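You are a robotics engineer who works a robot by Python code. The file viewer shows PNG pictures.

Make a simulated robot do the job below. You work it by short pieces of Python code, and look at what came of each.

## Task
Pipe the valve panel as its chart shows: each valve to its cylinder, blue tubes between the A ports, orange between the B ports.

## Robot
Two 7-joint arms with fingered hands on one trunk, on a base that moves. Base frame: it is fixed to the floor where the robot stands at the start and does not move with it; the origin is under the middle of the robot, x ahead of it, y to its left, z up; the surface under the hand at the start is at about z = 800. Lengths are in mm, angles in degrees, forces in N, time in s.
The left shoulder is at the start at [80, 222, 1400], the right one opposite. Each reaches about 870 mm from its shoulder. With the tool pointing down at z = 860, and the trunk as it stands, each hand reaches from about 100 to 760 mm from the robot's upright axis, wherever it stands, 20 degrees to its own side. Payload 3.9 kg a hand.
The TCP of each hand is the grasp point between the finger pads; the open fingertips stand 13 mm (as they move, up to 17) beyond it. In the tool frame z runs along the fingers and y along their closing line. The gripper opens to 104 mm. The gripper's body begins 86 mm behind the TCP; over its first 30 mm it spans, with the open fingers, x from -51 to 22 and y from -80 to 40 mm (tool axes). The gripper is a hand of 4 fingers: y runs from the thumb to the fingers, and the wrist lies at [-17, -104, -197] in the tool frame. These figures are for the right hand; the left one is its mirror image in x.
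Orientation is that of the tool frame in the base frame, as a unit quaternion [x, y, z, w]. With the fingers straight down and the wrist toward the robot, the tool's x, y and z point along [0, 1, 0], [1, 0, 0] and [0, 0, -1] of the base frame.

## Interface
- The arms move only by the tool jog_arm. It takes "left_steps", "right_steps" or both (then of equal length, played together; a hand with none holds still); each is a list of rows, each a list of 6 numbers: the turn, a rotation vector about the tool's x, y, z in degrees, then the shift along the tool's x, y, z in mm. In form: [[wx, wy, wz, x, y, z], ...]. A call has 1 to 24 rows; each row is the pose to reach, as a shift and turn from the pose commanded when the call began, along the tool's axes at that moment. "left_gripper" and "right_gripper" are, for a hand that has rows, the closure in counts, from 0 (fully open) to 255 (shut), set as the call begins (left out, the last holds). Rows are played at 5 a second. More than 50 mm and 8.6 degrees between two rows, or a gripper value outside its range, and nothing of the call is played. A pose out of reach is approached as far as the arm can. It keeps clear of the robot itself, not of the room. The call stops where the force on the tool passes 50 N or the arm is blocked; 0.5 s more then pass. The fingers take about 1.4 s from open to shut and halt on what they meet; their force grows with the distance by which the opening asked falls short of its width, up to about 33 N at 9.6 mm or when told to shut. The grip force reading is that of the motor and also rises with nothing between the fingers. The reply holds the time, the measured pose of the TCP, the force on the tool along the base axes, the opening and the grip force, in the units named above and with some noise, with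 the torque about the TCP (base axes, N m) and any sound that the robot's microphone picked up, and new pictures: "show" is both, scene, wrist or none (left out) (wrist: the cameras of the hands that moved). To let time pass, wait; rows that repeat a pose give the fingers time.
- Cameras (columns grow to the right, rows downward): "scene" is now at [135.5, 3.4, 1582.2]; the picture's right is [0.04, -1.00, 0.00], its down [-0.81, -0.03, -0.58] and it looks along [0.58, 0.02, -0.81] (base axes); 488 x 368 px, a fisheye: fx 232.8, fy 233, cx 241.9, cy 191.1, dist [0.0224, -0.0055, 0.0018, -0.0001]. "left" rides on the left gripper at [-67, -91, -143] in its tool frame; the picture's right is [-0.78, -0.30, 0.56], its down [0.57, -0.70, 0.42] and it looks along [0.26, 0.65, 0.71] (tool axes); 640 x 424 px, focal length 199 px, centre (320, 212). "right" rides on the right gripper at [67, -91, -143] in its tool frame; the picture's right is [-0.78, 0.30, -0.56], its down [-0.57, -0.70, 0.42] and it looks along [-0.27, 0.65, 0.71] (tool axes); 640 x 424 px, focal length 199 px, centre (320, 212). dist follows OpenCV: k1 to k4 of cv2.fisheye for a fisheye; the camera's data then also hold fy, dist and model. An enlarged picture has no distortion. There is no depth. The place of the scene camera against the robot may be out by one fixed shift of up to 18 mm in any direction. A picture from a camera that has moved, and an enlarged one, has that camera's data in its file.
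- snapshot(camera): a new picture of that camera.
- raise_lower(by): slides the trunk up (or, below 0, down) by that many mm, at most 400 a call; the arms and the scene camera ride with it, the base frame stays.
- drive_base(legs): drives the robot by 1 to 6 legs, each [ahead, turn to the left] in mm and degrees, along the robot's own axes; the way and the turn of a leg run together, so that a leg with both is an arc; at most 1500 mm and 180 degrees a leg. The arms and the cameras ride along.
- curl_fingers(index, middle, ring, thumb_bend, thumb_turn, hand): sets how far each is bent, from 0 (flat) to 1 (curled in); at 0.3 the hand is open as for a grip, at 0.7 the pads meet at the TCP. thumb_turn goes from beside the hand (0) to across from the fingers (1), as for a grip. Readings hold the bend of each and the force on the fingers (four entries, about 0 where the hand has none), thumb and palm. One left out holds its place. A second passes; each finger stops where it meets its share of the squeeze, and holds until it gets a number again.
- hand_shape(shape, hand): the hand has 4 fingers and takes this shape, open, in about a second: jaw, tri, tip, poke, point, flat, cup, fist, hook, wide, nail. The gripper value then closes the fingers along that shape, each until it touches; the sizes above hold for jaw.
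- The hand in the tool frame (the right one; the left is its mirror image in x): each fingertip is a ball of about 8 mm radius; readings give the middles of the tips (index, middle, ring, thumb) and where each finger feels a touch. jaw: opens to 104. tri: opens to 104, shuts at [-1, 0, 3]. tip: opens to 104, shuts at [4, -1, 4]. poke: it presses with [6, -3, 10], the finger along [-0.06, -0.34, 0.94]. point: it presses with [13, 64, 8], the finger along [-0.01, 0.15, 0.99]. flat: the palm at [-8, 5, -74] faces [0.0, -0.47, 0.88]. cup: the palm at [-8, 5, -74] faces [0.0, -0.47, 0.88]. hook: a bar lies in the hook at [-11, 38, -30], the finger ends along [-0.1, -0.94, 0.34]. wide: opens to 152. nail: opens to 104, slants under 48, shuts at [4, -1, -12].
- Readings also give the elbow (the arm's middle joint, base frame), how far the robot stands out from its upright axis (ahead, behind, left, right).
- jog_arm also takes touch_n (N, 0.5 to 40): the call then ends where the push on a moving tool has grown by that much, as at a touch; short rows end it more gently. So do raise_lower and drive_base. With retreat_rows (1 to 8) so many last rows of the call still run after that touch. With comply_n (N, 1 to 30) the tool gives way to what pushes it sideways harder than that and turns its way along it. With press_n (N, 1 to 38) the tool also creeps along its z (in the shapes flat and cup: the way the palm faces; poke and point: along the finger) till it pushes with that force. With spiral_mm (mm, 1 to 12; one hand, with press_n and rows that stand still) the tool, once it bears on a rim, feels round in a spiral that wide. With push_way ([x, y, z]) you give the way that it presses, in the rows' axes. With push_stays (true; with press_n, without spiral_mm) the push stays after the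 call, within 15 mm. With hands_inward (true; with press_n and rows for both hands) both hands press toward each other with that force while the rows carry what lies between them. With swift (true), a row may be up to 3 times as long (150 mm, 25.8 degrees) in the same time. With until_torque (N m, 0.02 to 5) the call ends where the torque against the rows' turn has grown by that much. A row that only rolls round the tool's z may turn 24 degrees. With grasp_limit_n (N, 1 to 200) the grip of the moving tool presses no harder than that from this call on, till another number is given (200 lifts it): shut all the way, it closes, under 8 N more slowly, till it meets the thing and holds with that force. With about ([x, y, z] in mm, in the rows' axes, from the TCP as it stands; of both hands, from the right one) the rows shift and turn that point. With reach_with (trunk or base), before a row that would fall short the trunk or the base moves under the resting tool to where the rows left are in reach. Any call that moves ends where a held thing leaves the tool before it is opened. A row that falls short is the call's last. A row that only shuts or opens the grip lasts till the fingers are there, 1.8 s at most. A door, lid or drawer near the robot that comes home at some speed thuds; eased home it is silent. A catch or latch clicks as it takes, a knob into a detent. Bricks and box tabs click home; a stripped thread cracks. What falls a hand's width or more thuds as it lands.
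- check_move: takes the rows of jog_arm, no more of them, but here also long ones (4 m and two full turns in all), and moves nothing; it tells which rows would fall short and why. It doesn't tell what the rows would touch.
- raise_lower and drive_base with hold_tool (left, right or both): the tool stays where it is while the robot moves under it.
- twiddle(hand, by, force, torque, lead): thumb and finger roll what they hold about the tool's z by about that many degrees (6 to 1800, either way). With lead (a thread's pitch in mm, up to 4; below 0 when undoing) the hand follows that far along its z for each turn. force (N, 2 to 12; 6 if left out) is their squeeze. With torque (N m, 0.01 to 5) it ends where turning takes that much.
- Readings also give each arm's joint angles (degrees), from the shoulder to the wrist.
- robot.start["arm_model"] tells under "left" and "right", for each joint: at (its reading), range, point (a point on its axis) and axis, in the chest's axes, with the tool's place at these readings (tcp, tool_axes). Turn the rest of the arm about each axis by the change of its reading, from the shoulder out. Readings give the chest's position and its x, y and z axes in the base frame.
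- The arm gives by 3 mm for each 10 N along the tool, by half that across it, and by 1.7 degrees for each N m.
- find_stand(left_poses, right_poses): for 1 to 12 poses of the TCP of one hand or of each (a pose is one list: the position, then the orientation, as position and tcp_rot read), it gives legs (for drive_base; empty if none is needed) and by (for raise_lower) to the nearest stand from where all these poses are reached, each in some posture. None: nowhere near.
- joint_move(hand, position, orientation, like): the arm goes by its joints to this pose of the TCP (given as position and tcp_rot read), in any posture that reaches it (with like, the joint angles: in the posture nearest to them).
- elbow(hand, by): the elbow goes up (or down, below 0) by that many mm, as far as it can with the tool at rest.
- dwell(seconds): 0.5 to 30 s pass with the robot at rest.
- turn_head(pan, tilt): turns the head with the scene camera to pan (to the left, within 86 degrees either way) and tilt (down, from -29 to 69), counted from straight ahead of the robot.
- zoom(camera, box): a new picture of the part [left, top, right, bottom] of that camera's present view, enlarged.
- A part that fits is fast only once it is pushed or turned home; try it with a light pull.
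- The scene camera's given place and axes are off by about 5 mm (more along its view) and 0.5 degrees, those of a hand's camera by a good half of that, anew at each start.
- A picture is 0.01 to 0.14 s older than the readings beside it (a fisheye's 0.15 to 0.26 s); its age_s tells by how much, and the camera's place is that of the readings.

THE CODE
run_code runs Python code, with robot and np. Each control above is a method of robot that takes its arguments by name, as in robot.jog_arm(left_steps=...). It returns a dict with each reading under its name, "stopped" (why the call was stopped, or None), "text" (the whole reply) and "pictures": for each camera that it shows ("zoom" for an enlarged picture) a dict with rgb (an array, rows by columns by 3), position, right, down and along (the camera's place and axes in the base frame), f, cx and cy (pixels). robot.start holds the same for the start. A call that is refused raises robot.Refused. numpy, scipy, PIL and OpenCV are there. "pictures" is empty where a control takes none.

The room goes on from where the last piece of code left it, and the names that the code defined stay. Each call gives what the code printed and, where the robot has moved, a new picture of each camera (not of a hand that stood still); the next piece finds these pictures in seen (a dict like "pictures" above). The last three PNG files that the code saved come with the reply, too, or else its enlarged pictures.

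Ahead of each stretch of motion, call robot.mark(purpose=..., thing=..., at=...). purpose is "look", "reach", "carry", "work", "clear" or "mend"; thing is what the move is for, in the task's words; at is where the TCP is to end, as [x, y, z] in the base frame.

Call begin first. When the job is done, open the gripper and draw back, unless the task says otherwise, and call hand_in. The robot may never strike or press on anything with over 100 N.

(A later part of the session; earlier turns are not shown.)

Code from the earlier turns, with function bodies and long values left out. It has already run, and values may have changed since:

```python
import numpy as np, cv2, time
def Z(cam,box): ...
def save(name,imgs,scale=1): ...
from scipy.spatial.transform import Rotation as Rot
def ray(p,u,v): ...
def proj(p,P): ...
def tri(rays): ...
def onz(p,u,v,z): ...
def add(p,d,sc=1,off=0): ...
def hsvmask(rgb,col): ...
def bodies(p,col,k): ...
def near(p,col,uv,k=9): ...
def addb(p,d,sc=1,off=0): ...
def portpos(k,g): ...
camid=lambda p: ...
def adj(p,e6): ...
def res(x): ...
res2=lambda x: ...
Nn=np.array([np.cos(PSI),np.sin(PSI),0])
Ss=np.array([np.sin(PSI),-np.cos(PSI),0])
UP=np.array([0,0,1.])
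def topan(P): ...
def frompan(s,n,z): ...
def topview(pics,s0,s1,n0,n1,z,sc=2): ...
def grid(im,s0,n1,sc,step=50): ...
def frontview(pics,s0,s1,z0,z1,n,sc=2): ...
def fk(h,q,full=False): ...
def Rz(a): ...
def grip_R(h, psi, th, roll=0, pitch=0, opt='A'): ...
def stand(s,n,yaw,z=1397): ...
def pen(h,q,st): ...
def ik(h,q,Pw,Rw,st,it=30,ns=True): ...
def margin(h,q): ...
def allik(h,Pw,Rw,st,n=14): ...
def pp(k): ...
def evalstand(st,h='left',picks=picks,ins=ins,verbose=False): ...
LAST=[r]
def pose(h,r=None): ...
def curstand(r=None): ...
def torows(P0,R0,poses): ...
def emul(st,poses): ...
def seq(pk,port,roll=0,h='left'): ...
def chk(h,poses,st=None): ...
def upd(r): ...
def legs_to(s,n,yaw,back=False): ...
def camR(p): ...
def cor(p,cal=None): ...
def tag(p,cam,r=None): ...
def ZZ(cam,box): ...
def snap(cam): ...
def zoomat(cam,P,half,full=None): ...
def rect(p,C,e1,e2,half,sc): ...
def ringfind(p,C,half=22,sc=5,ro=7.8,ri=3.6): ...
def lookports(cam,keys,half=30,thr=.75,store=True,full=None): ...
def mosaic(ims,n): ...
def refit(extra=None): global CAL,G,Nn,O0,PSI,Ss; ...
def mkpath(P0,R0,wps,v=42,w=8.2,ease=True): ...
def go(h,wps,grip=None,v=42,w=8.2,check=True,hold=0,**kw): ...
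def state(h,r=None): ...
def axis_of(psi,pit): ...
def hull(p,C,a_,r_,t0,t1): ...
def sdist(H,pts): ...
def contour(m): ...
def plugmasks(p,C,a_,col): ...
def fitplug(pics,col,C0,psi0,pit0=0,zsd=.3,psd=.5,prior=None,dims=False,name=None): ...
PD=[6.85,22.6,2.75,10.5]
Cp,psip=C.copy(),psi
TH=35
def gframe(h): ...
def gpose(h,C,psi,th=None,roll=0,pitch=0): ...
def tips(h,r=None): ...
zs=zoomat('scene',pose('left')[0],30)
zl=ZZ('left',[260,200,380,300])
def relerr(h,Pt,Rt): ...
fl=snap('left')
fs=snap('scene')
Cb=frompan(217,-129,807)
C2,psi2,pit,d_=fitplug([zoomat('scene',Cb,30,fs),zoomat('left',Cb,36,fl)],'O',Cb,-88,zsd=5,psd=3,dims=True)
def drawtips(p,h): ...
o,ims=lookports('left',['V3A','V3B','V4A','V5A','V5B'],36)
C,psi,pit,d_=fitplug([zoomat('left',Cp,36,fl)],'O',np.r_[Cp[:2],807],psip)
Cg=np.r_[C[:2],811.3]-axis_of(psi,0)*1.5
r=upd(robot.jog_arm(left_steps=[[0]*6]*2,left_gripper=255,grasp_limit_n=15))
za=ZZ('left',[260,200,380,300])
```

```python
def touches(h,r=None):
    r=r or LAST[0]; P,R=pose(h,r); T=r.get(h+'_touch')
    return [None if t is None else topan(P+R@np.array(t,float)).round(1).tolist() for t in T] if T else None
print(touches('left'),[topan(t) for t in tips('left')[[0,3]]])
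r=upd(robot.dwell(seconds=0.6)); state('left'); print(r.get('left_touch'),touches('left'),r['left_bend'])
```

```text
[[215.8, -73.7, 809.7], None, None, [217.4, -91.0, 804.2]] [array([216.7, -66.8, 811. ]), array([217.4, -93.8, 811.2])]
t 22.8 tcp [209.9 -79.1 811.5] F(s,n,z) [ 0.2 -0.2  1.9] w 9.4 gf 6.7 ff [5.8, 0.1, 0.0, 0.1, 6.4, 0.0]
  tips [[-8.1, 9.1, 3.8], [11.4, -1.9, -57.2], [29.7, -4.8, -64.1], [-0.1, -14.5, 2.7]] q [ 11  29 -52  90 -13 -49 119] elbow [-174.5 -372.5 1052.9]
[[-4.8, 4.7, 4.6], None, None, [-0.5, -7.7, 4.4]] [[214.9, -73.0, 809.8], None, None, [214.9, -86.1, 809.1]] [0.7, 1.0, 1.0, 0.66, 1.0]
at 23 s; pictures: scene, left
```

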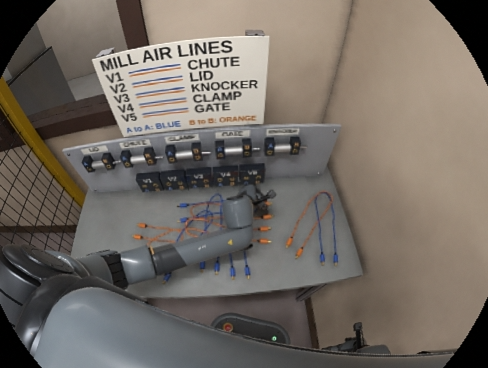

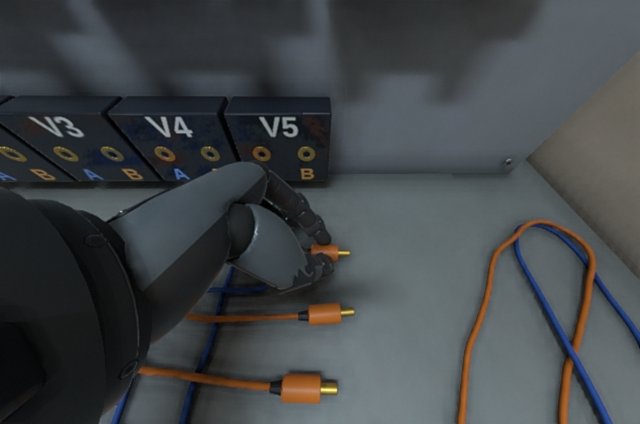

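```python
def inhand(h,col,C0t,a0t,name=None,scene=False,half=36):
    # plug pose in the tool frame from the hand camera; its middle is kept on the line between the touches
    P,R=pose(h); C0=P+R@C0t; a0=R@a0t
    psi0=np.degrees(np.arctan2(-a0@Ss,a0@Nn)); pit0=np.degrees(np.arcsin(a0[2]))
    pics=[zoomat(h,C0+a0*5,half)]+([zoomat('scene',C0,30)] if scene else [])
    C,psi,pit,cst=fitplug(pics,col,C0,psi0,pit0,zsd=1.0,psd=3,name=name)
    return R.T@(C-P),R.T@axis_of(psi,pit),(topan(C).round(1),round(psi,1),round(pit,1),round(cst,1))
P,R=pose('left')
C,psi,pit,d_=fitplug([zoomat('left',Cp,36)],'O',np.r_[Cp[:2],807],psip); print(topan(C),psi)
Ct=R.T@(C-P); At=R.T@axis_of(psi,0); print(Ct,np.round(At,3).tolist())
def hold_pose(h,Ct,At,C,psi,roll=0,pitch=0):
    Rn=gpose(h,C,psi,roll=roll,pitch=pitch)[1]; a_=axis_of(psi,pitch); b_=Rn@At
    v_=np.cross(b_,a_); s_=np.linalg.norm(v_)
    R=Rot.from_rotvec(v_/max(s_,1e-9)*np.arctan2(s_,b_@a_)).as_matrix()@Rn
    return C-R@Ct,R
TIPL=PD[1]/2+PD[3]
robot.mark(purpose='carry',thing='orange tube plug to V5 B',at=(pp('V5B')-Nn*13).tolist())
r=go('left',[hold_pose('left',Ct,At,C+UP*22,psi)],v=9); state('left'); print(r.get('left_touch'))
print(inhand('left','O',Ct,At,'a.png'))
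```

```text
[217.3 -79.2 807. ] -92.69667351612411
[-3.2 -1.6  7.9] [-0.762, -0.322, 0.563]
t 24.1 tcp [209.8 -79.3 833.3] F(s,n,z) [ 0.2  0.8 -0.7] w 9.3 gf 6.7 ff [5.2, 0.1, 0.0, 0.0, 5.2, 0.0]
  tips [[-8.1, 9.1, 3.8], [11.4, -1.9, -57.2], [29.7, -4.8, -64.1], [-0.1, -14.5, 2.7]] q [ 11  30 -52  94 -10 -52 117] elbow [-179.  -368.5 1059. ]
  | left joints allow a turn about the tool's z of: [360.0, -130.0]
[[-4.4, 5.5, 5.3], None, None, [-1.1, -8.2, 4.9]]
(array([-3.5, -3. ,  8.4]), array([-0.8, -0.3,  0.5]), (array([218.1, -80.6, 828.7]), np.float64(-92.4), np.float64(3.7), np.float64(24.6)))
at 24 s; pictures: scene, left, a.png
```

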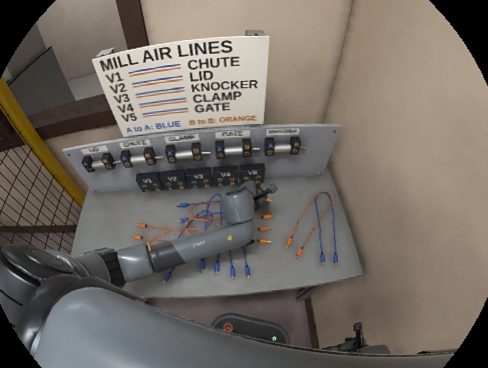

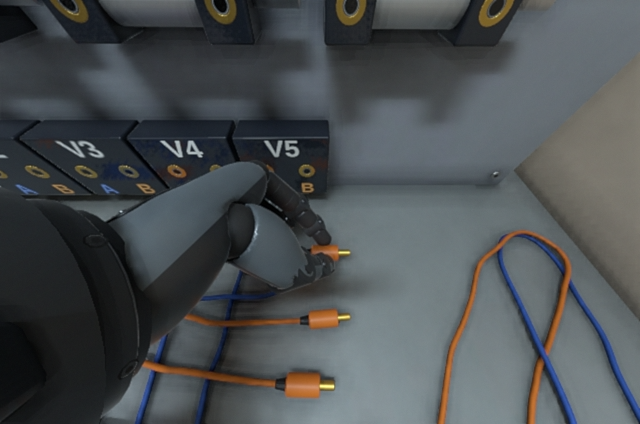

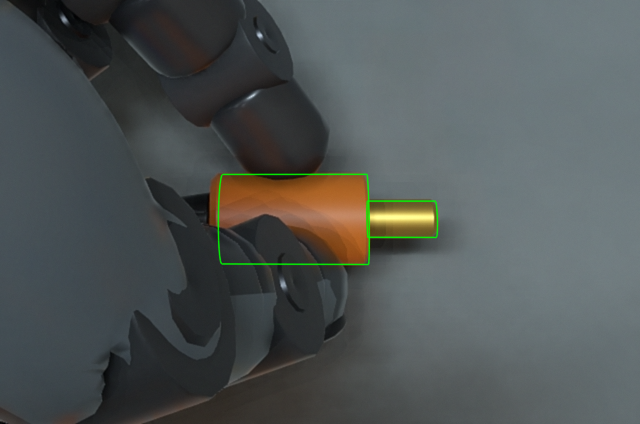

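```python
PD=[6.9,23.8,2.8,10.3]; TIPL=PD[1]/2+PD[3]
def gframe(h):
    sg=1 if h=='left' else -1
    y=np.array([-8*sg,23.6,0.6]); y/=np.linalg.norm(y); x=np.cross(y,[0,0,1.]); x/=np.linalg.norm(x)
    return np.c_[x,y,np.cross(x,y)],np.array([-4.3*sg,-1.6,3.9])
def inhand(h,col,C0t,a0t,name=None,scene=False,half=36,psd=3):
    P,R=pose(h); C0=P+R@C0t; a0=R@a0t
    psi0=np.degrees(np.arctan2(-a0@Ss,a0@Nn)); pit0=np.degrees(np.arcsin(a0[2]))
    T=LAST[0].get(h+'_touch'); prior=None
    if T and T[0] is not None and T[3] is not None:
        t0_,t3_=P+R@np.array(T[0],float),P+R@np.array(T[3],float); mid=(t0_+t3_)/2; yv=R@gframe(h)[0][:,1]
        def prior(C,a_):
            d_=mid-C; d_=d_-a_*(d_@a_); return [(d_@yv)/.4]
    pics=[zoomat(h,C0+a0*5,half)]+([zoomat('scene',C0,30)] if scene else [])
    C,psi,pit,cst=fitplug(pics,col,C0,psi0,pit0,zsd=1.5,psd=psd,prior=prior,name=name)
    print('inhand: C',topan(C),'psi %.1f pit %.1f cost %.1f'%(psi,pit,cst),'tip',topan(C+axis_of(psi,pit)*TIPL),'Ct',R.T@(C-P))
    return R.T@(C-P),R.T@axis_of(psi,pit)
Ct,At=inhand('left','O',Ct,At)
Q=pp('V5B')
r=go('left',[hold_pose('left',Ct,At,frompan(210,-68,856),-45),hold_pose('left',Ct,At,Q-Nn*(TIPL+12),0)]); state('left'); print(r.get('left_touch'))
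Ct2,At2=inhand('left','O',Ct,At,'a.png')
o,ims=lookports('left',['V5A','V5B','V4B','GAB','KNA'],36); print({k:topan(v)-topan(pp(k)) for k,v in o.items()})
save('b.png',[zoomat('scene',Q,35),zoomat('left',Q,60)],1.3)
```

```text
inhand: C [217.8 -79.7 827.4] psi -93.4 pit 4.1 cost 25.4 tip [239.9 -81.  829. ] Ct [-2.8 -1.8  9.3]
CHECK: left hand would fall short: row 12, 13 (row 12: the arm would meet the robot's body; short by 4.0 mm and 4.0 degrees; another posture of the arm reaches the last pose; with reach_with the robot looks for a place from which the rows are in reach)
Traceback (most recent call last):
  File "code25", line 21, in <module>
    r=go('left',[hold_pose('left',Ct,At,frompan(210,-68,856),-45),hold_pose('left',Ct,At,Q-Nn*(TIPL+12),0)]); state('left'); print(r.get('left_touch'))
  File "code18", line 39, in go
    if c_!='ok': print('CHECK:',c_); raise RuntimeError('not in reach')
                                     ^^^^^^^^^^^^^^^^^^^^^^^^^^^^^^^^^^
RuntimeError: not in reach
at 24 s; pictures: scene, 260_zoom.png
```

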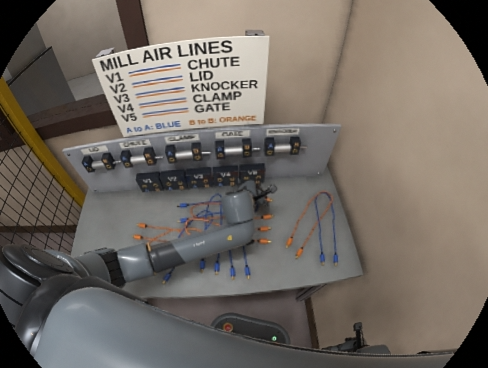

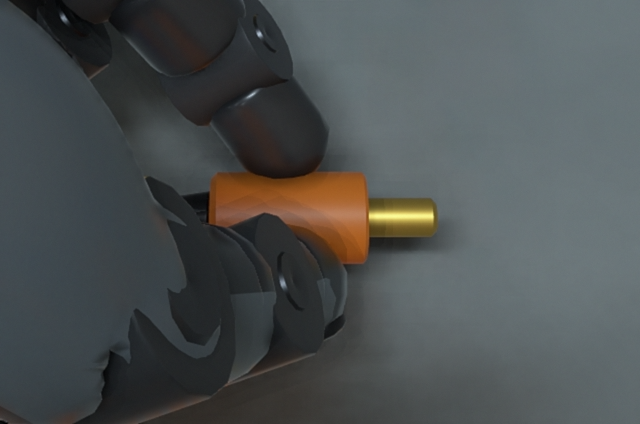

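```python
Ct,At=inhand('left','O',Ct,R.T@axis_of(-92.7,0),psd=1)
def trial(h,wps):
    P0,R0=pose(h); path=mkpath(P0,R0,wps); k=int(np.ceil(len(path)/24)); return chk(h,path[::-1][::k][::-1])
for roll in (10,0,-10,-20,-30,-40):
    print(roll,[trial('left',[hold_pose('left',Ct,At,frompan(210,-68,856),-45,roll/2),hold_pose('left',Ct,At,Q-Nn*(TIPL+12),ex,roll),hold_pose('left',Ct,At,Q-Nn*5,ex,roll)])[:90] for ex in (0,8)])
```

```text
inhand: C [217.8 -79.6 827. ] psi -91.9 pit 0.8 cost 26.4 tip [240.  -80.3 827.4] Ct [-2.7 -1.6  9.7]
10 ["left hand would fall short: row 11, 12, 13 (row 11: the arm would meet the robot's body; s", "left hand would fall short: row 11, 12, 13, 14 (row 11: the arm would meet the robot's bod"]
0 ["left hand would fall short: row 12, 13 (row 12: the arm would meet the robot's body; short", "left hand would fall short: row 11, 12, 13, 14 (row 11: the arm would meet the robot's bod"]
-10 ["left hand would fall short: row 12, 13 (row 12: the arm would meet the robot's body; short", "left hand would fall short: row 12, 13, 14 (row 12: the arm would meet the robot's body; s"]
-20 ["left hand would fall short: row 13, 14 (row 13: the arm would meet the robot's body; short", "left hand would fall short: row 13, 14, 15 (row 13: the arm would meet the robot's body; s"]
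-30 ['ok', "left hand would fall short: row 13, 14, 15 (row 13: the arm would meet the robot's body; s"]
-40 ['ok', "left hand would fall short: row 14, 15 (row 14: the arm would meet the robot's body; short"]
at 24 s; pictures: scene, 264_zoom.png
```

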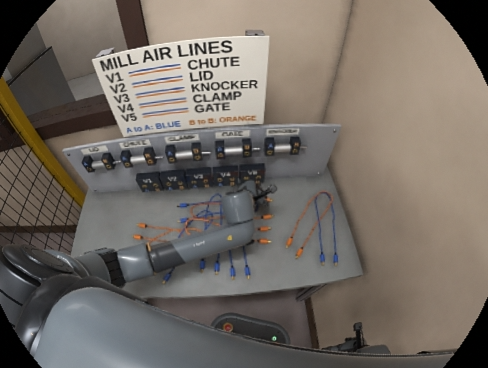

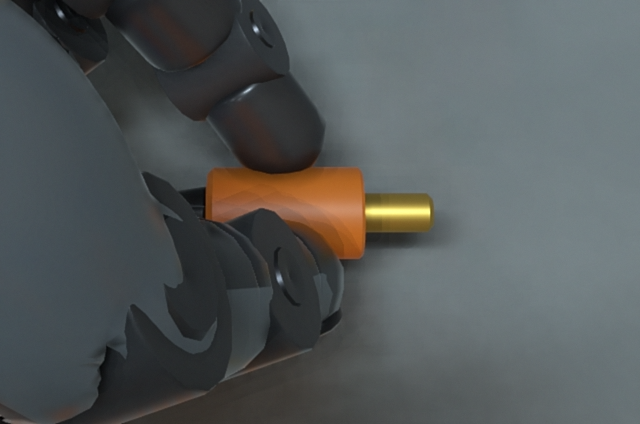

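```python
def follow(h,poses,q=None,st=None,ns=False):
    q=np.array(LAST[0][h+'_joint angles'],float) if q is None else q; st=st or curstand(); out=[]
    for P_,R_ in poses:
        q,e=ik(h,q,P_,R_,st,8,ns); out.append((q.copy(),e))
    return out
for roll in (0,-30,-45):
    path=mkpath(*pose('left'),[hold_pose('left',Ct,At,frompan(210,-68,856),-45,roll/2),hold_pose('left',Ct,At,Q-Nn*(TIPL+12),0,roll)])
    for ns in (False,True):
        q,e=follow('left',path,ns=ns)[-1]; print(roll,ns,q.round(),round(e,1),fk('left',q,True)[2][[3,5]].round().tolist())
for roll in (-40,-50,-60):
    print(roll,[trial('left',[hold_pose('left',Ct,At,frompan(210,-68,856),-45,roll/2),hold_pose('left',Ct,At,Q-Nn*(TIPL+12),ex,roll),hold_pose('left',Ct,At,Q-Nn*5,ex,roll)])[27:190] for ex in (3,8)])
```

```text
0 False [  34.  -16.  -21.   45.  -33. -102.  172.] 27.5 [[236.0, 115.0, -218.0], [539.0, -39.0, -275.0]]
0 True [  35.  -13.  -28.   47.  -26. -104.  172.] 40.1 [[241.0, 127.0, -220.0], [539.0, -39.0, -275.0]]
-30 False [ 17.  -7. -22.  79. -16. -92. 172.] 5.3 [[177.0, 169.0, -266.0], [504.0, 59.0, -243.0]]
-30 True [ 18.  -4. -26.  80. -12. -93. 172.] 21.0 [[181.0, 183.0, -267.0], [504.0, 59.0, -243.0]]
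-45 False [ 11.  -3. -21.  89.  -4. -84. 172.] 0.5 [[151.0, 196.0, -279.0], [486.0, 110.0, -248.0]]
-45 True [ 11.  -0. -23.  89.  -2. -84. 172.] 13.7 [[153.0, 208.0, -279.0], [486.0, 110.0, -248.0]]
-40 ['', " row 14, 15 (row 14: the arm would meet the robot's body; short by 16.0 mm and 7.0 degrees; another posture of the arm reaches the last pose; with reach_with the r"]
-50 ['', " row 15, 16 (row 15: the arm would meet the robot's body; short by 10.0 mm and 4.0 degrees; another posture of the arm reaches the last pose; with reach_with the r"]
-60 ['', '']
at 24 s; pictures: scene
```

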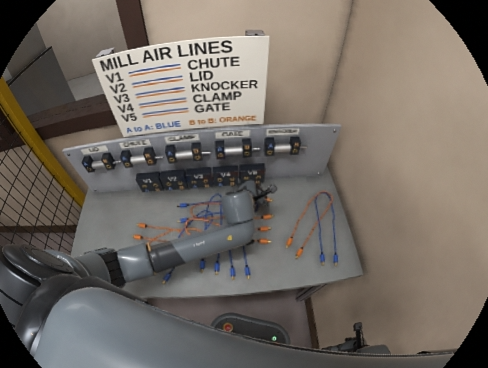

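```python
ROLL=-55
r=go('left',[hold_pose('left',Ct,At,frompan(210,-68,858),-45,ROLL*.4),hold_pose('left',Ct,At,Q-Nn*(TIPL+12),0,ROLL)]); state('left'); print(r.get('left_touch'))
Ct2,At2=inhand('left','O',Ct,At,'a.png',psd=1.5)
o,ims=lookports('left',['V5A','V5B','V4B','GAB','KNA'],36); print({k:topan(v)-topan(pp(k)) for k,v in o.items()})
save('b.png',[zoomat('scene',Q,35),zoomat('left',Q,60)],1.3)
```

```text
STOPPED: stopped in row 5 (left hand): the held thing left the tool; the commanded pose is now the measured one
t 25.7 tcp [204.2 -78.8 852.1] F(s,n,z) [0.1 0.1 0.2] w 0.2 gf 7.1 ff [0.0, 0.0, 0.0, 0.0, 0.1, 0.0]
  tips [[-7.3, 5.6, 4.8], [10.5, -3.6, -46.1], [29.9, -7.4, -54.6], [-0.3, -7.4, 3.3]] q [ 10  22 -45  97  -7 -70 126] elbow [-147.1 -385.4 1042.4]
  | left joints allow a turn about the tool's z of: [360.0, -100.0]
  | stopped in row 5 (left hand): the held thing left the tool; the commanded pose is now the measured one
None
inhand: C [217.9 -83.8 845.2] psi -98.2 pit 2.9 cost 35.3 tip [239.9 -86.9 846.3] Ct [-1.  -9.5 13. ]
{'V5A': array([0. , 0. , 2.2]), 'V5B': array([-0.4,  0. ,  2.6]), 'V4B': array([0.2, 0. , 2.4]), 'GAB': array([0. , 0. , 1.4]), 'KNA': array([-0.6, -0. ,  1.6])}
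at 27 s; pictures: scene, left, a.png, b.png
```

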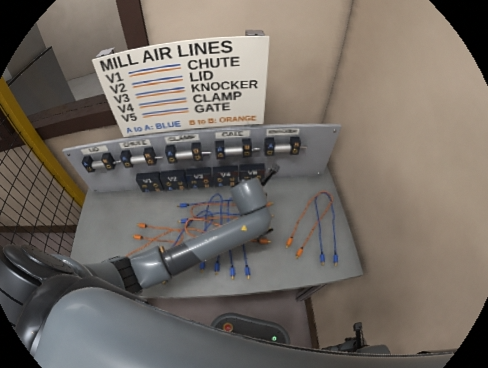

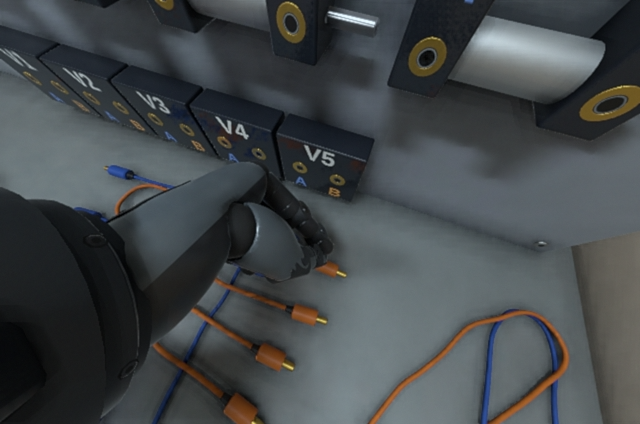

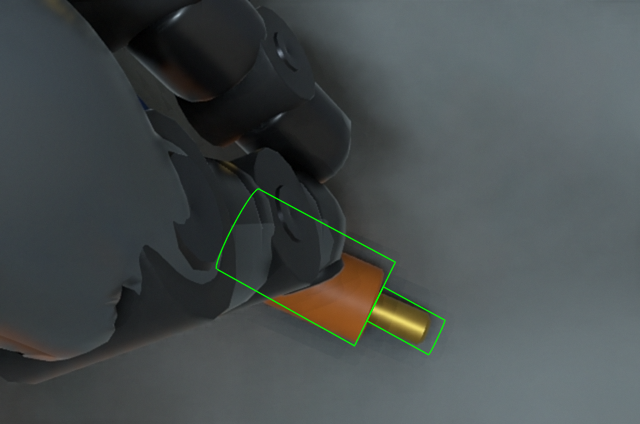

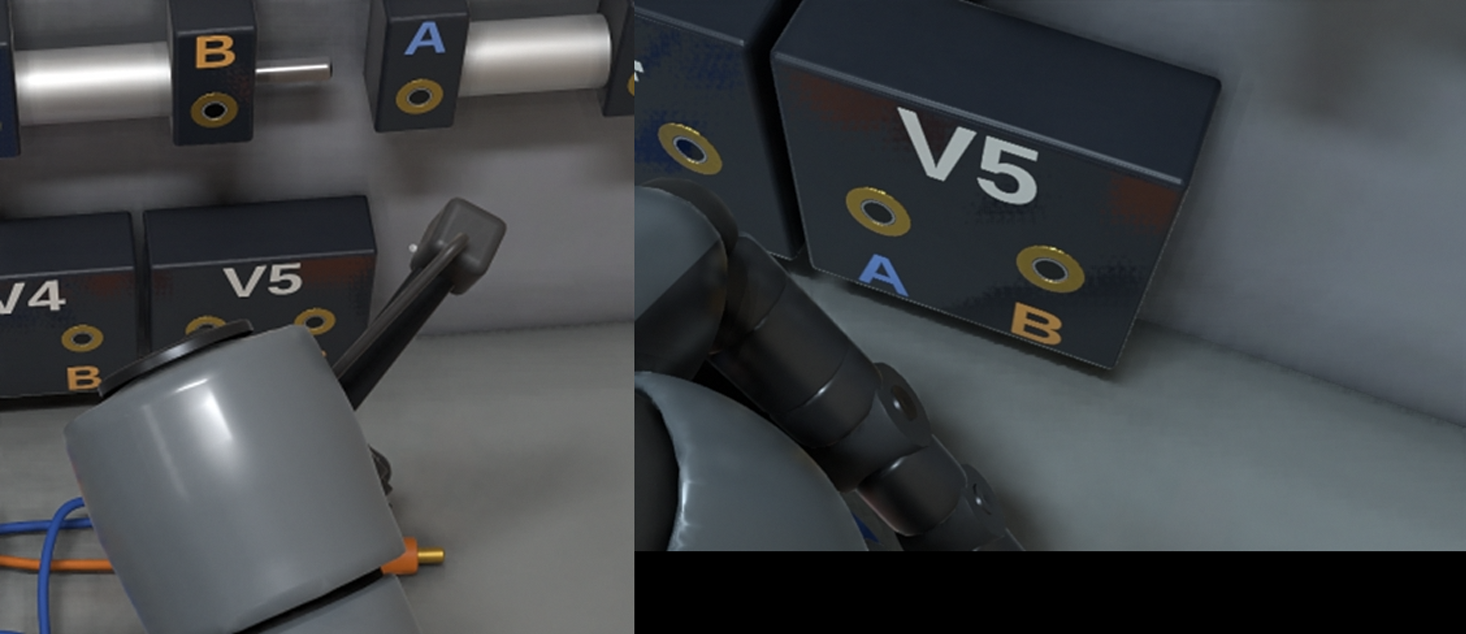

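```python
robot.mark(purpose='mend',thing='orange tube plug for V5 B',at=Cp.tolist())
C0=frompan(222,-80,807)
C,psi,pit,cst=fitplug([zoomat('left',C0,36)],'O',C0,-92,name='b.png'); print(topan(C),psi,cst)
Cp,psip=C.copy(),psi
r=upd(robot.hand_shape(shape='nail',hand='left')); state('left')
r=go('left',[gpose('left',Cp+UP*28,psip)],grip=190,v=15,hold=2); state('left'); print(r['left_bend'])
fl=snap('left')
save('a.png',[drawtips(zoomat('scene',pose('left')[0],30),'left'),drawtips(zoomat('left',pose('left')[0],45,fl),'left')],1.3)
```

```text
[220.7 -77.6 807. ] -92.44960374620842 15.452497152219644
t 28.6 tcp [206.1 -76.2 853.5] F(s,n,z) [-0.2 -0.3 -0.9] w 93.1 gf 0.1 ff [0.2, 0.0, 0.1, 0.1, 0.1, 0.0]
  tips [[-11.8, 53.4, 4.7], [11.4, -4.3, -47.3], [29.1, -7.0, -56.1], [-0.9, -54.4, 2.9]] q [ 10  22 -45  97  -7 -69 126] elbow [-147.1 -385.4 1042.4]
t 31.0 tcp [216.2 -79.8 833.8] F(s,n,z) [ 0.7  0.1 -0.1] w 26.5 gf 0.1 ff [0.0, 0.0, 0.0, 0.1, 0.0, 0.0]
  tips [[-8.6, 18.7, -12.2], [10.8, -3.2, -46.5], [30.0, -7.2, -54.3], [-1.2, -22.7, -13.2]] q [ 12  30 -51  94  -5 -51 112] elbow [-175.5 -363.5 1058.3]
  | left joints allow a turn about the tool's z of: [360.0, -140.0]
[0.71, 0.93, 0.95, 0.5, 1.0]
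at 31 s; pictures: scene, left, b.png, a.png
```

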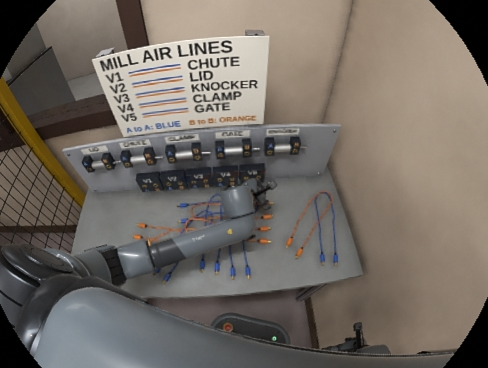

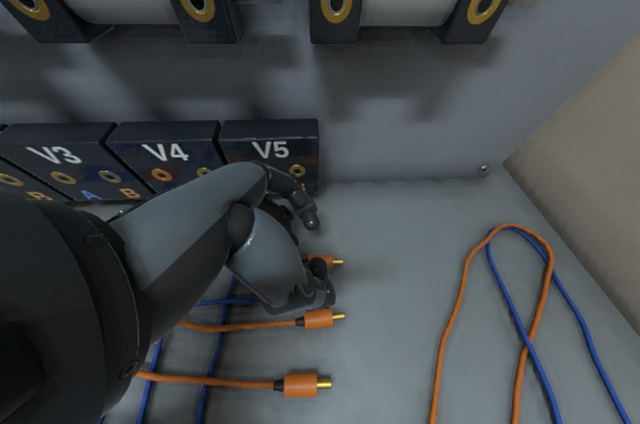

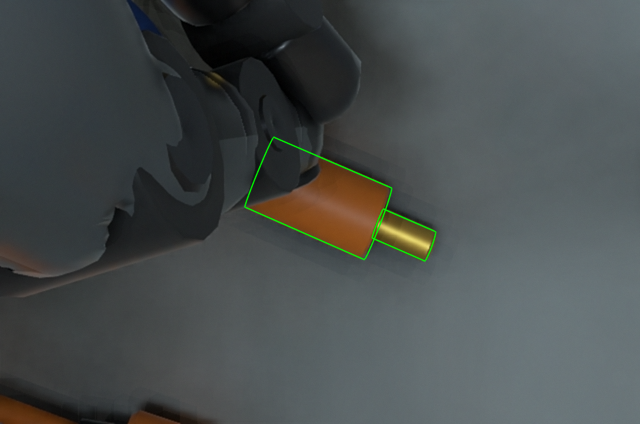

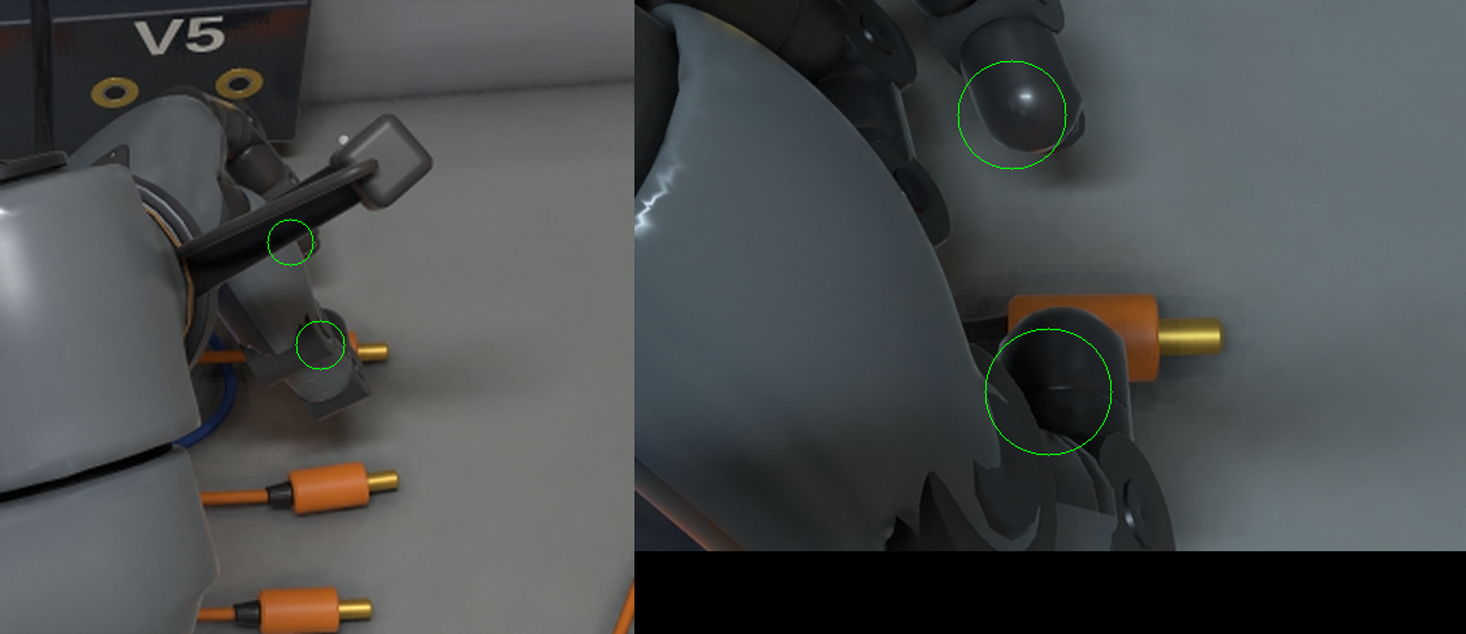

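```python
zk=ZZ('left',[240,170,390,320]); im=zk['rgb'].copy()
im=np.clip(255*(im/255.)**.6,0,255).astype(np.uint8)
P,R=pose('left'); zc=cor(zk)
for t in tips('left'):
    u,v=proj(zc,t); cv2.circle(im,(int(u),int(v)),3,(0,255,0),-1)
save('a.png',[im],2)
print(zc['f'])
def toolray(p,u,v,h='left'):
    P,R=pose(h); o,d=ray(p,u,v); return R.T@(o-P),R.T@d
def onx(p,u,v,x):
    o,d=toolray(p,u,v); return o+d*(x-o[0])/d[0]
zo=cor(zoomat('left',pose('left')[0],45,fl))
for nm,(u,v),x in (('midDIP',(910,187),3),('midPIP',(872,35),3),('thumbIP',(1135,502),-9)):
    print(nm,onx(zo,(u-634)/1.3,v/1.3,x))
```

```text
562.1
midDIP [  3.    7.7 -25.3]
midPIP [  3.   37.1 -24.9]
thumbIP [ -9.  -41.4 -15.6]
at 31 s; pictures: a.png
```

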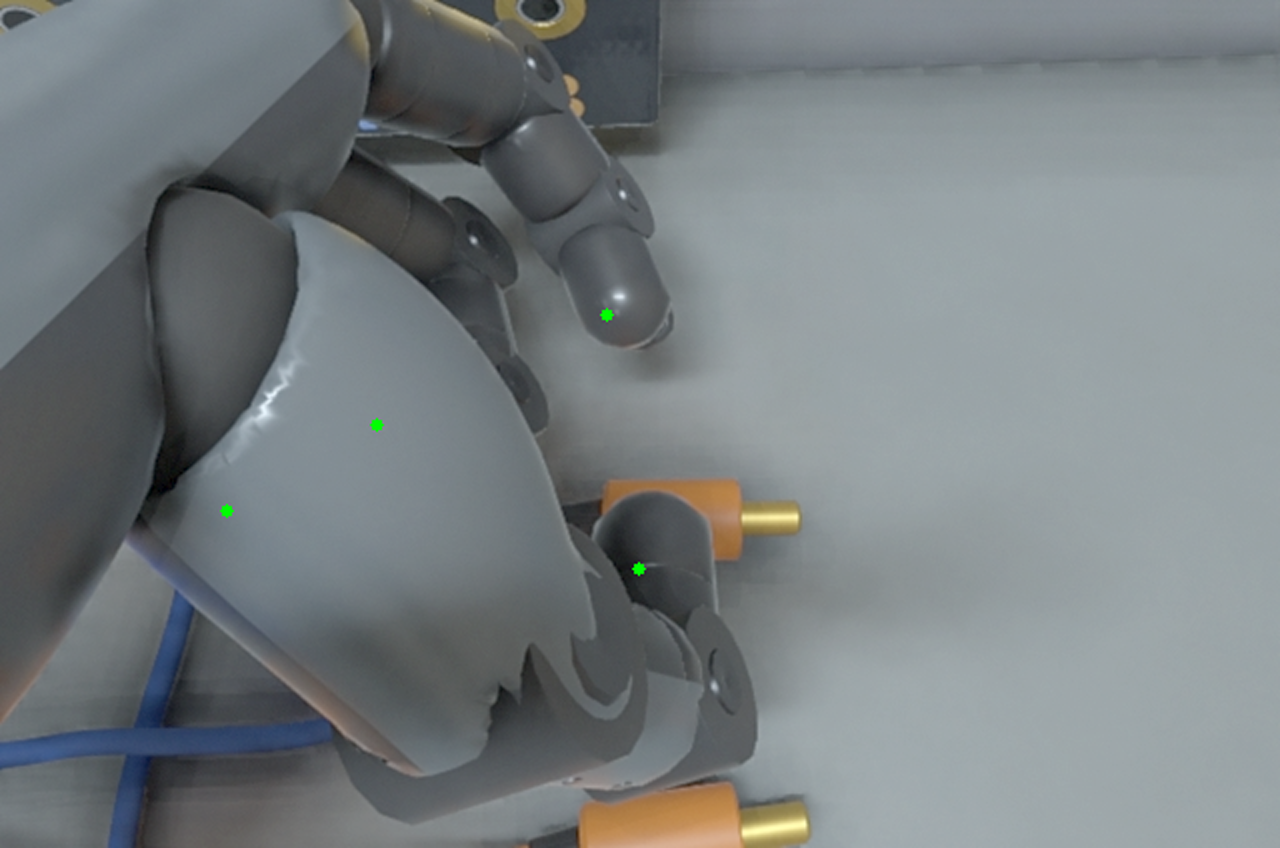

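```python
TH=20
def gframe(h):
    sg=1 if h=='left' else -1
    y=np.array([-6*sg,24,0.8]); y/=np.linalg.norm(y); x=np.cross(y,[0,0,1.]); x/=np.linalg.norm(x)
    return np.c_[x,y,np.cross(x,y)],np.array([-4.3*sg,-2,-12.5])
Cg=Cp-axis_of(psip,0)*6+Nn*1.5
r=go('left',[gpose('left',np.r_[Cg[:2],816],psip)],grip=198,v=15); state('left')
r=go('left',[gpose('left',np.r_[Cg[:2],803],psip)],v=2,touch_n=2.5); state('left')
print([topan(t) for t in tips('left')]); print(r.get('left_touch'),touches('left'))
save('a.png',[drawtips(zoomat('scene',Cp,30),'left'),drawtips(zoomat('left',Cp,50),'left')],1.3)
```

```text
t 32.1 tcp [215.  -74.5 803.8] F(s,n,z) [-0.2 -0.5  0.3] w 22.9 gf 0.0 ff [0.0, 0.0, 0.0, 0.1, 0.0, 0.0]
  tips [[-9.1, 18.3, -12.1], [10.8, -3.2, -46.5], [30.0, -7.2, -54.3], [-1.6, -21.7, -12.9]] q [ 19  26 -57  86  -7 -60 107] elbow [-145.8 -340.3 1057.8]
  | left joints allow a turn about the tool's z of: [170.0, -120.0]
STOPPED: stopped in row 6 (left hand): the force on the tool changed by as much as was asked; the commanded pose now lies on the row's line, as far along as the tool got
t 33.8 tcp [213.7 -74.1 795.2] F(s,n,z) [-0.1  0.3  0.2] w 22.9 gf 0.1 ff [0.1, 0.0, 0.1, 0.0, 0.5, 0.0]
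  tips [[-9.1, 18.3, -12.1], [10.8, -3.2, -46.5], [30.0, -7.2, -54.3], [-0.2, -19.8, -12.9]] q [ 19  26 -57  85  -8 -58 107] elbow [-147.7 -339.9 1057.6]
  | left joints allow a turn about the tool's z of: [160.0, -120.0]
  | stopped in row 6 (left hand): the force on the tool changed by as much as was asked; the commanded pose now lies on the row's line, as far along as the tool got
[array([214.4, -54.5, 808.6]), array([188.6, -80.1, 835.5]), array([169. , -88. , 836.5]), array([213.4, -93.6, 808.5])]
[None, None, None, [4.4, -13.3, -5.7]] [None, None, None, [210.3, -88.1, 799.8]]
at 34 s; pictures: scene, left, a.png
```

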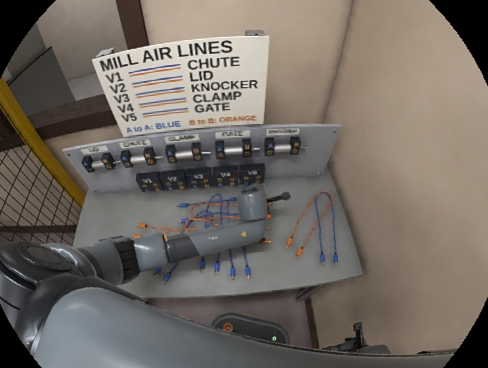

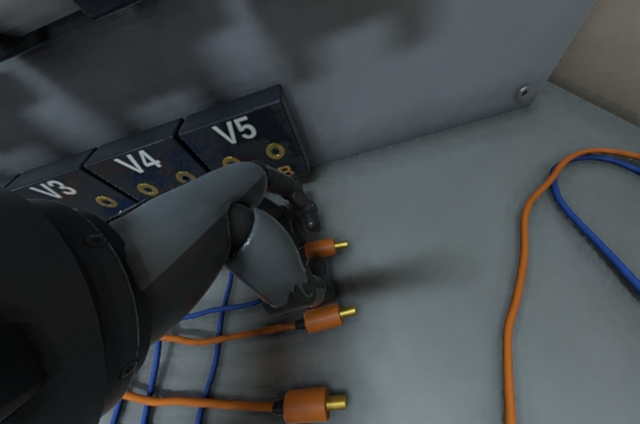

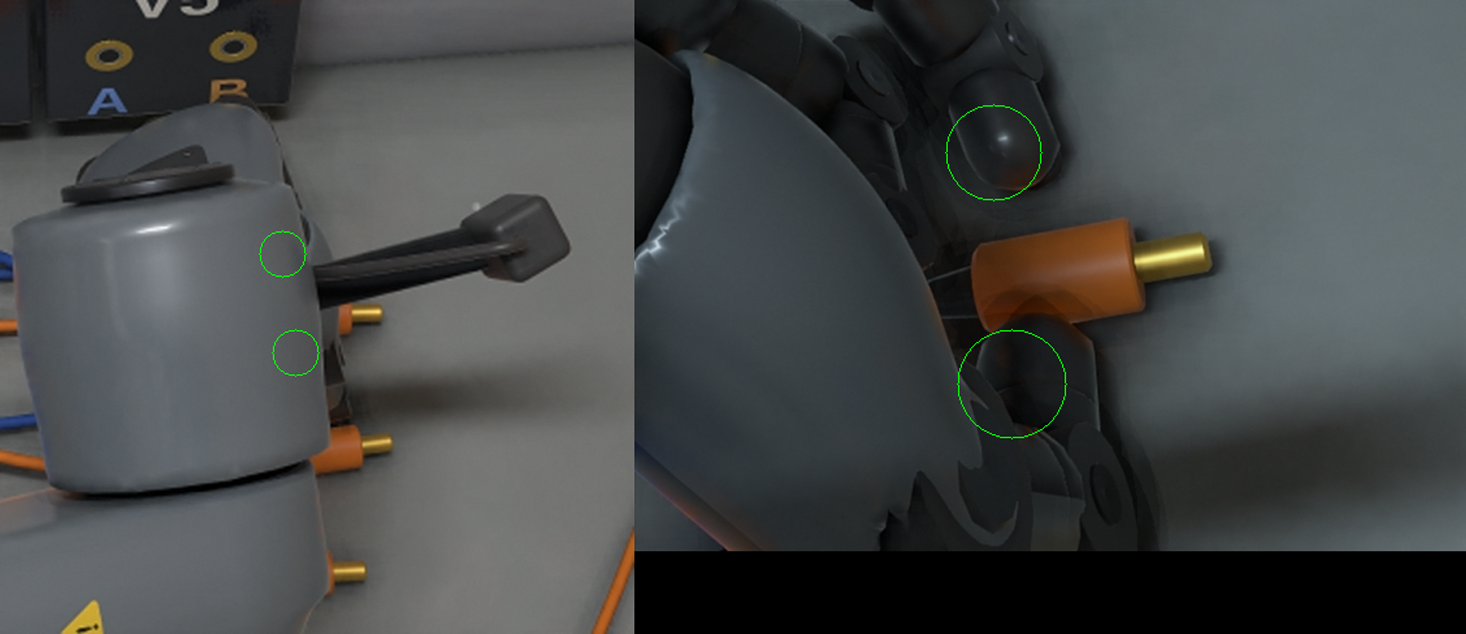

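```python
P,R=pose('left')
r=upd(robot.jog_arm(left_steps=[[0]*6]*4,left_gripper=255,grasp_limit_n=8,press_n=3,push_way=(R.T@-UP).tolist())); state('left')
print([topan(t) for t in tips('left')]); print(r.get('left_touch'),touches('left'))
save('a.png',[drawtips(zoomat('scene',Cp,30),'left'),drawtips(zoomat('left',Cp,50),'left')],1.3)
```

```text
t 36.1 tcp [214.1 -74.2 794.3] F(s,n,z) [-0.3  0.6  3.1] w 7.4 gf 8.0 ff [7.3, 0.0, 0.1, 0.0, 9.2, 0.0]
  tips [[-9.0, 7.7, -12.2], [11.2, -2.6, -56.4], [29.7, -5.5, -63.2], [0.2, -15.6, -14.0]] q [ 19  26 -57  85  -8 -58 107] elbow [-146.5 -343.9 1060.2]
  | left joints allow a turn about the tool's z of: [160.0, -120.0]
[array([216.7, -65.1, 808.4]), array([185. , -79.9, 843.6]), array([166.3, -86.6, 843.9]), array([212.2, -89.8, 808.2])]
[[-6.2, 3.8, -11.8], None, None, [-0.1, -8.9, -12.2]] [[215.0, -69.4, 807.3], None, None, [211.8, -83.1, 806.3]]
at 36 s; pictures: scene, left, a.png
```

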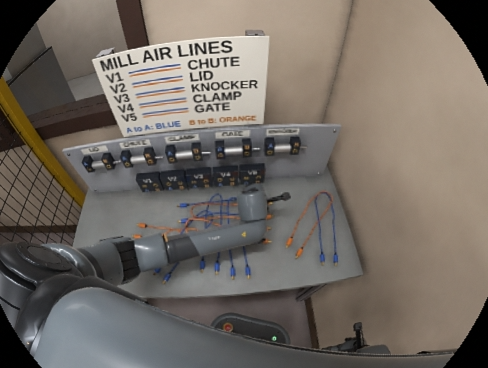

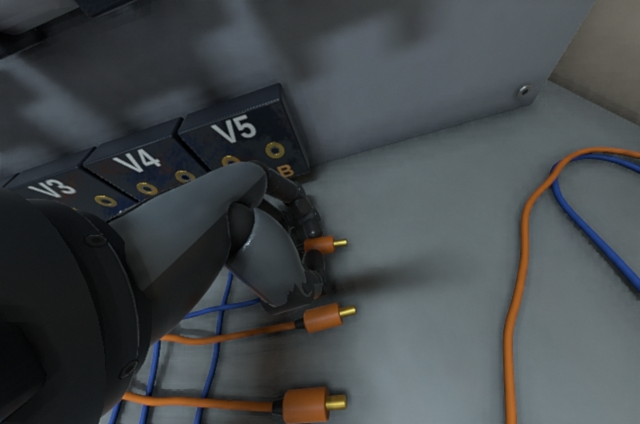

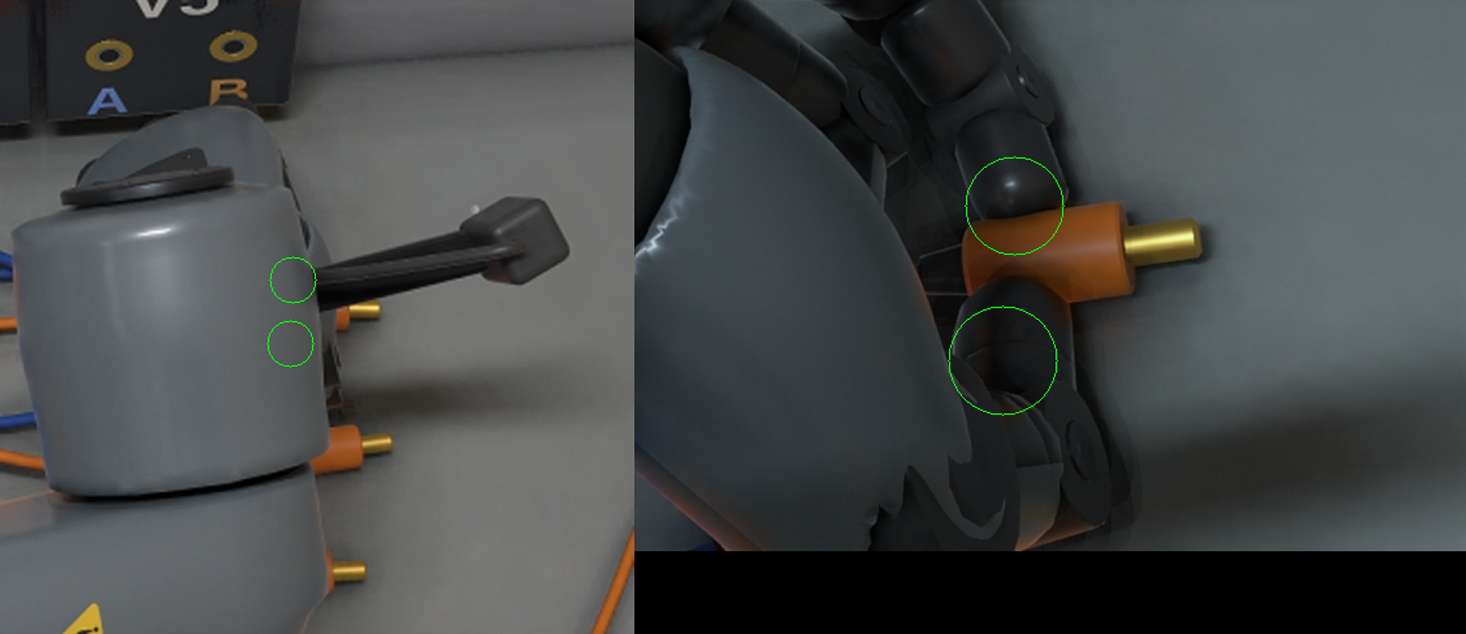

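```python
P,R=pose('left')
C,psi,pit,d_=fitplug([zoomat('left',Cp,36)],'O',np.r_[Cp[:2],807],psip); print(topan(C),psi)
Ct=R.T@(C-P); At=R.T@axis_of(psi,0); print(Ct,np.round(At,3).tolist())
robot.mark(purpose='carry',thing='orange tube plug to V5 B',at=(pp('V5B')-Nn*18).tolist())
r=go('left',[(P+UP*45,R)],v=10); state('left'); print(r.get('left_touch'))
Ct2,At2=inhand('left','O',Ct,At,'a.png',psd=3)
print(np.round(At2,3).tolist())
save('b.png',[drawtips(zoomat('scene',pose('left')[0],30),'left'),drawtips(zoomat('left',pose('left')[0]+UP*10,50),'left')],1.3)
```

```text
[221.4 -74.6 807. ] -95.44766780230317
[-10.9  -2.5  -9.5] [-0.895, -0.288, 0.339]
t 37.6 tcp [213.2 -75.7 838.5] F(s,n,z) [-0.1 -0.2 -0.5] w 8.0 gf 3.8 ff [3.7, 0.0, 0.0, 0.0, 3.7, 0.0]
  tips [[-7.9, 8.7, -12.3], [10.5, -2.0, -54.6], [30.0, -6.2, -61.0], [0.0, -15.2, -12.8]] q [ 18  28 -54  94  -5 -65 104] elbow [-157.9 -338.9 1060.5]
  | left joints allow a turn about the tool's z of: [360.0, -120.0]
[[-6.5, 3.5, -12.3], None, None, [-1.9, -8.7, -13.2]]
inhand: C [219.7 -77.8 852.2] psi -92.1 pit -4.4 cost 25.0 tip [241.8 -78.6 850.5] Ct [-10.1  -4.1 -10.7]
[-0.882, -0.226, 0.413]
at 38 s; pictures: scene, left, a.png, b.png
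```

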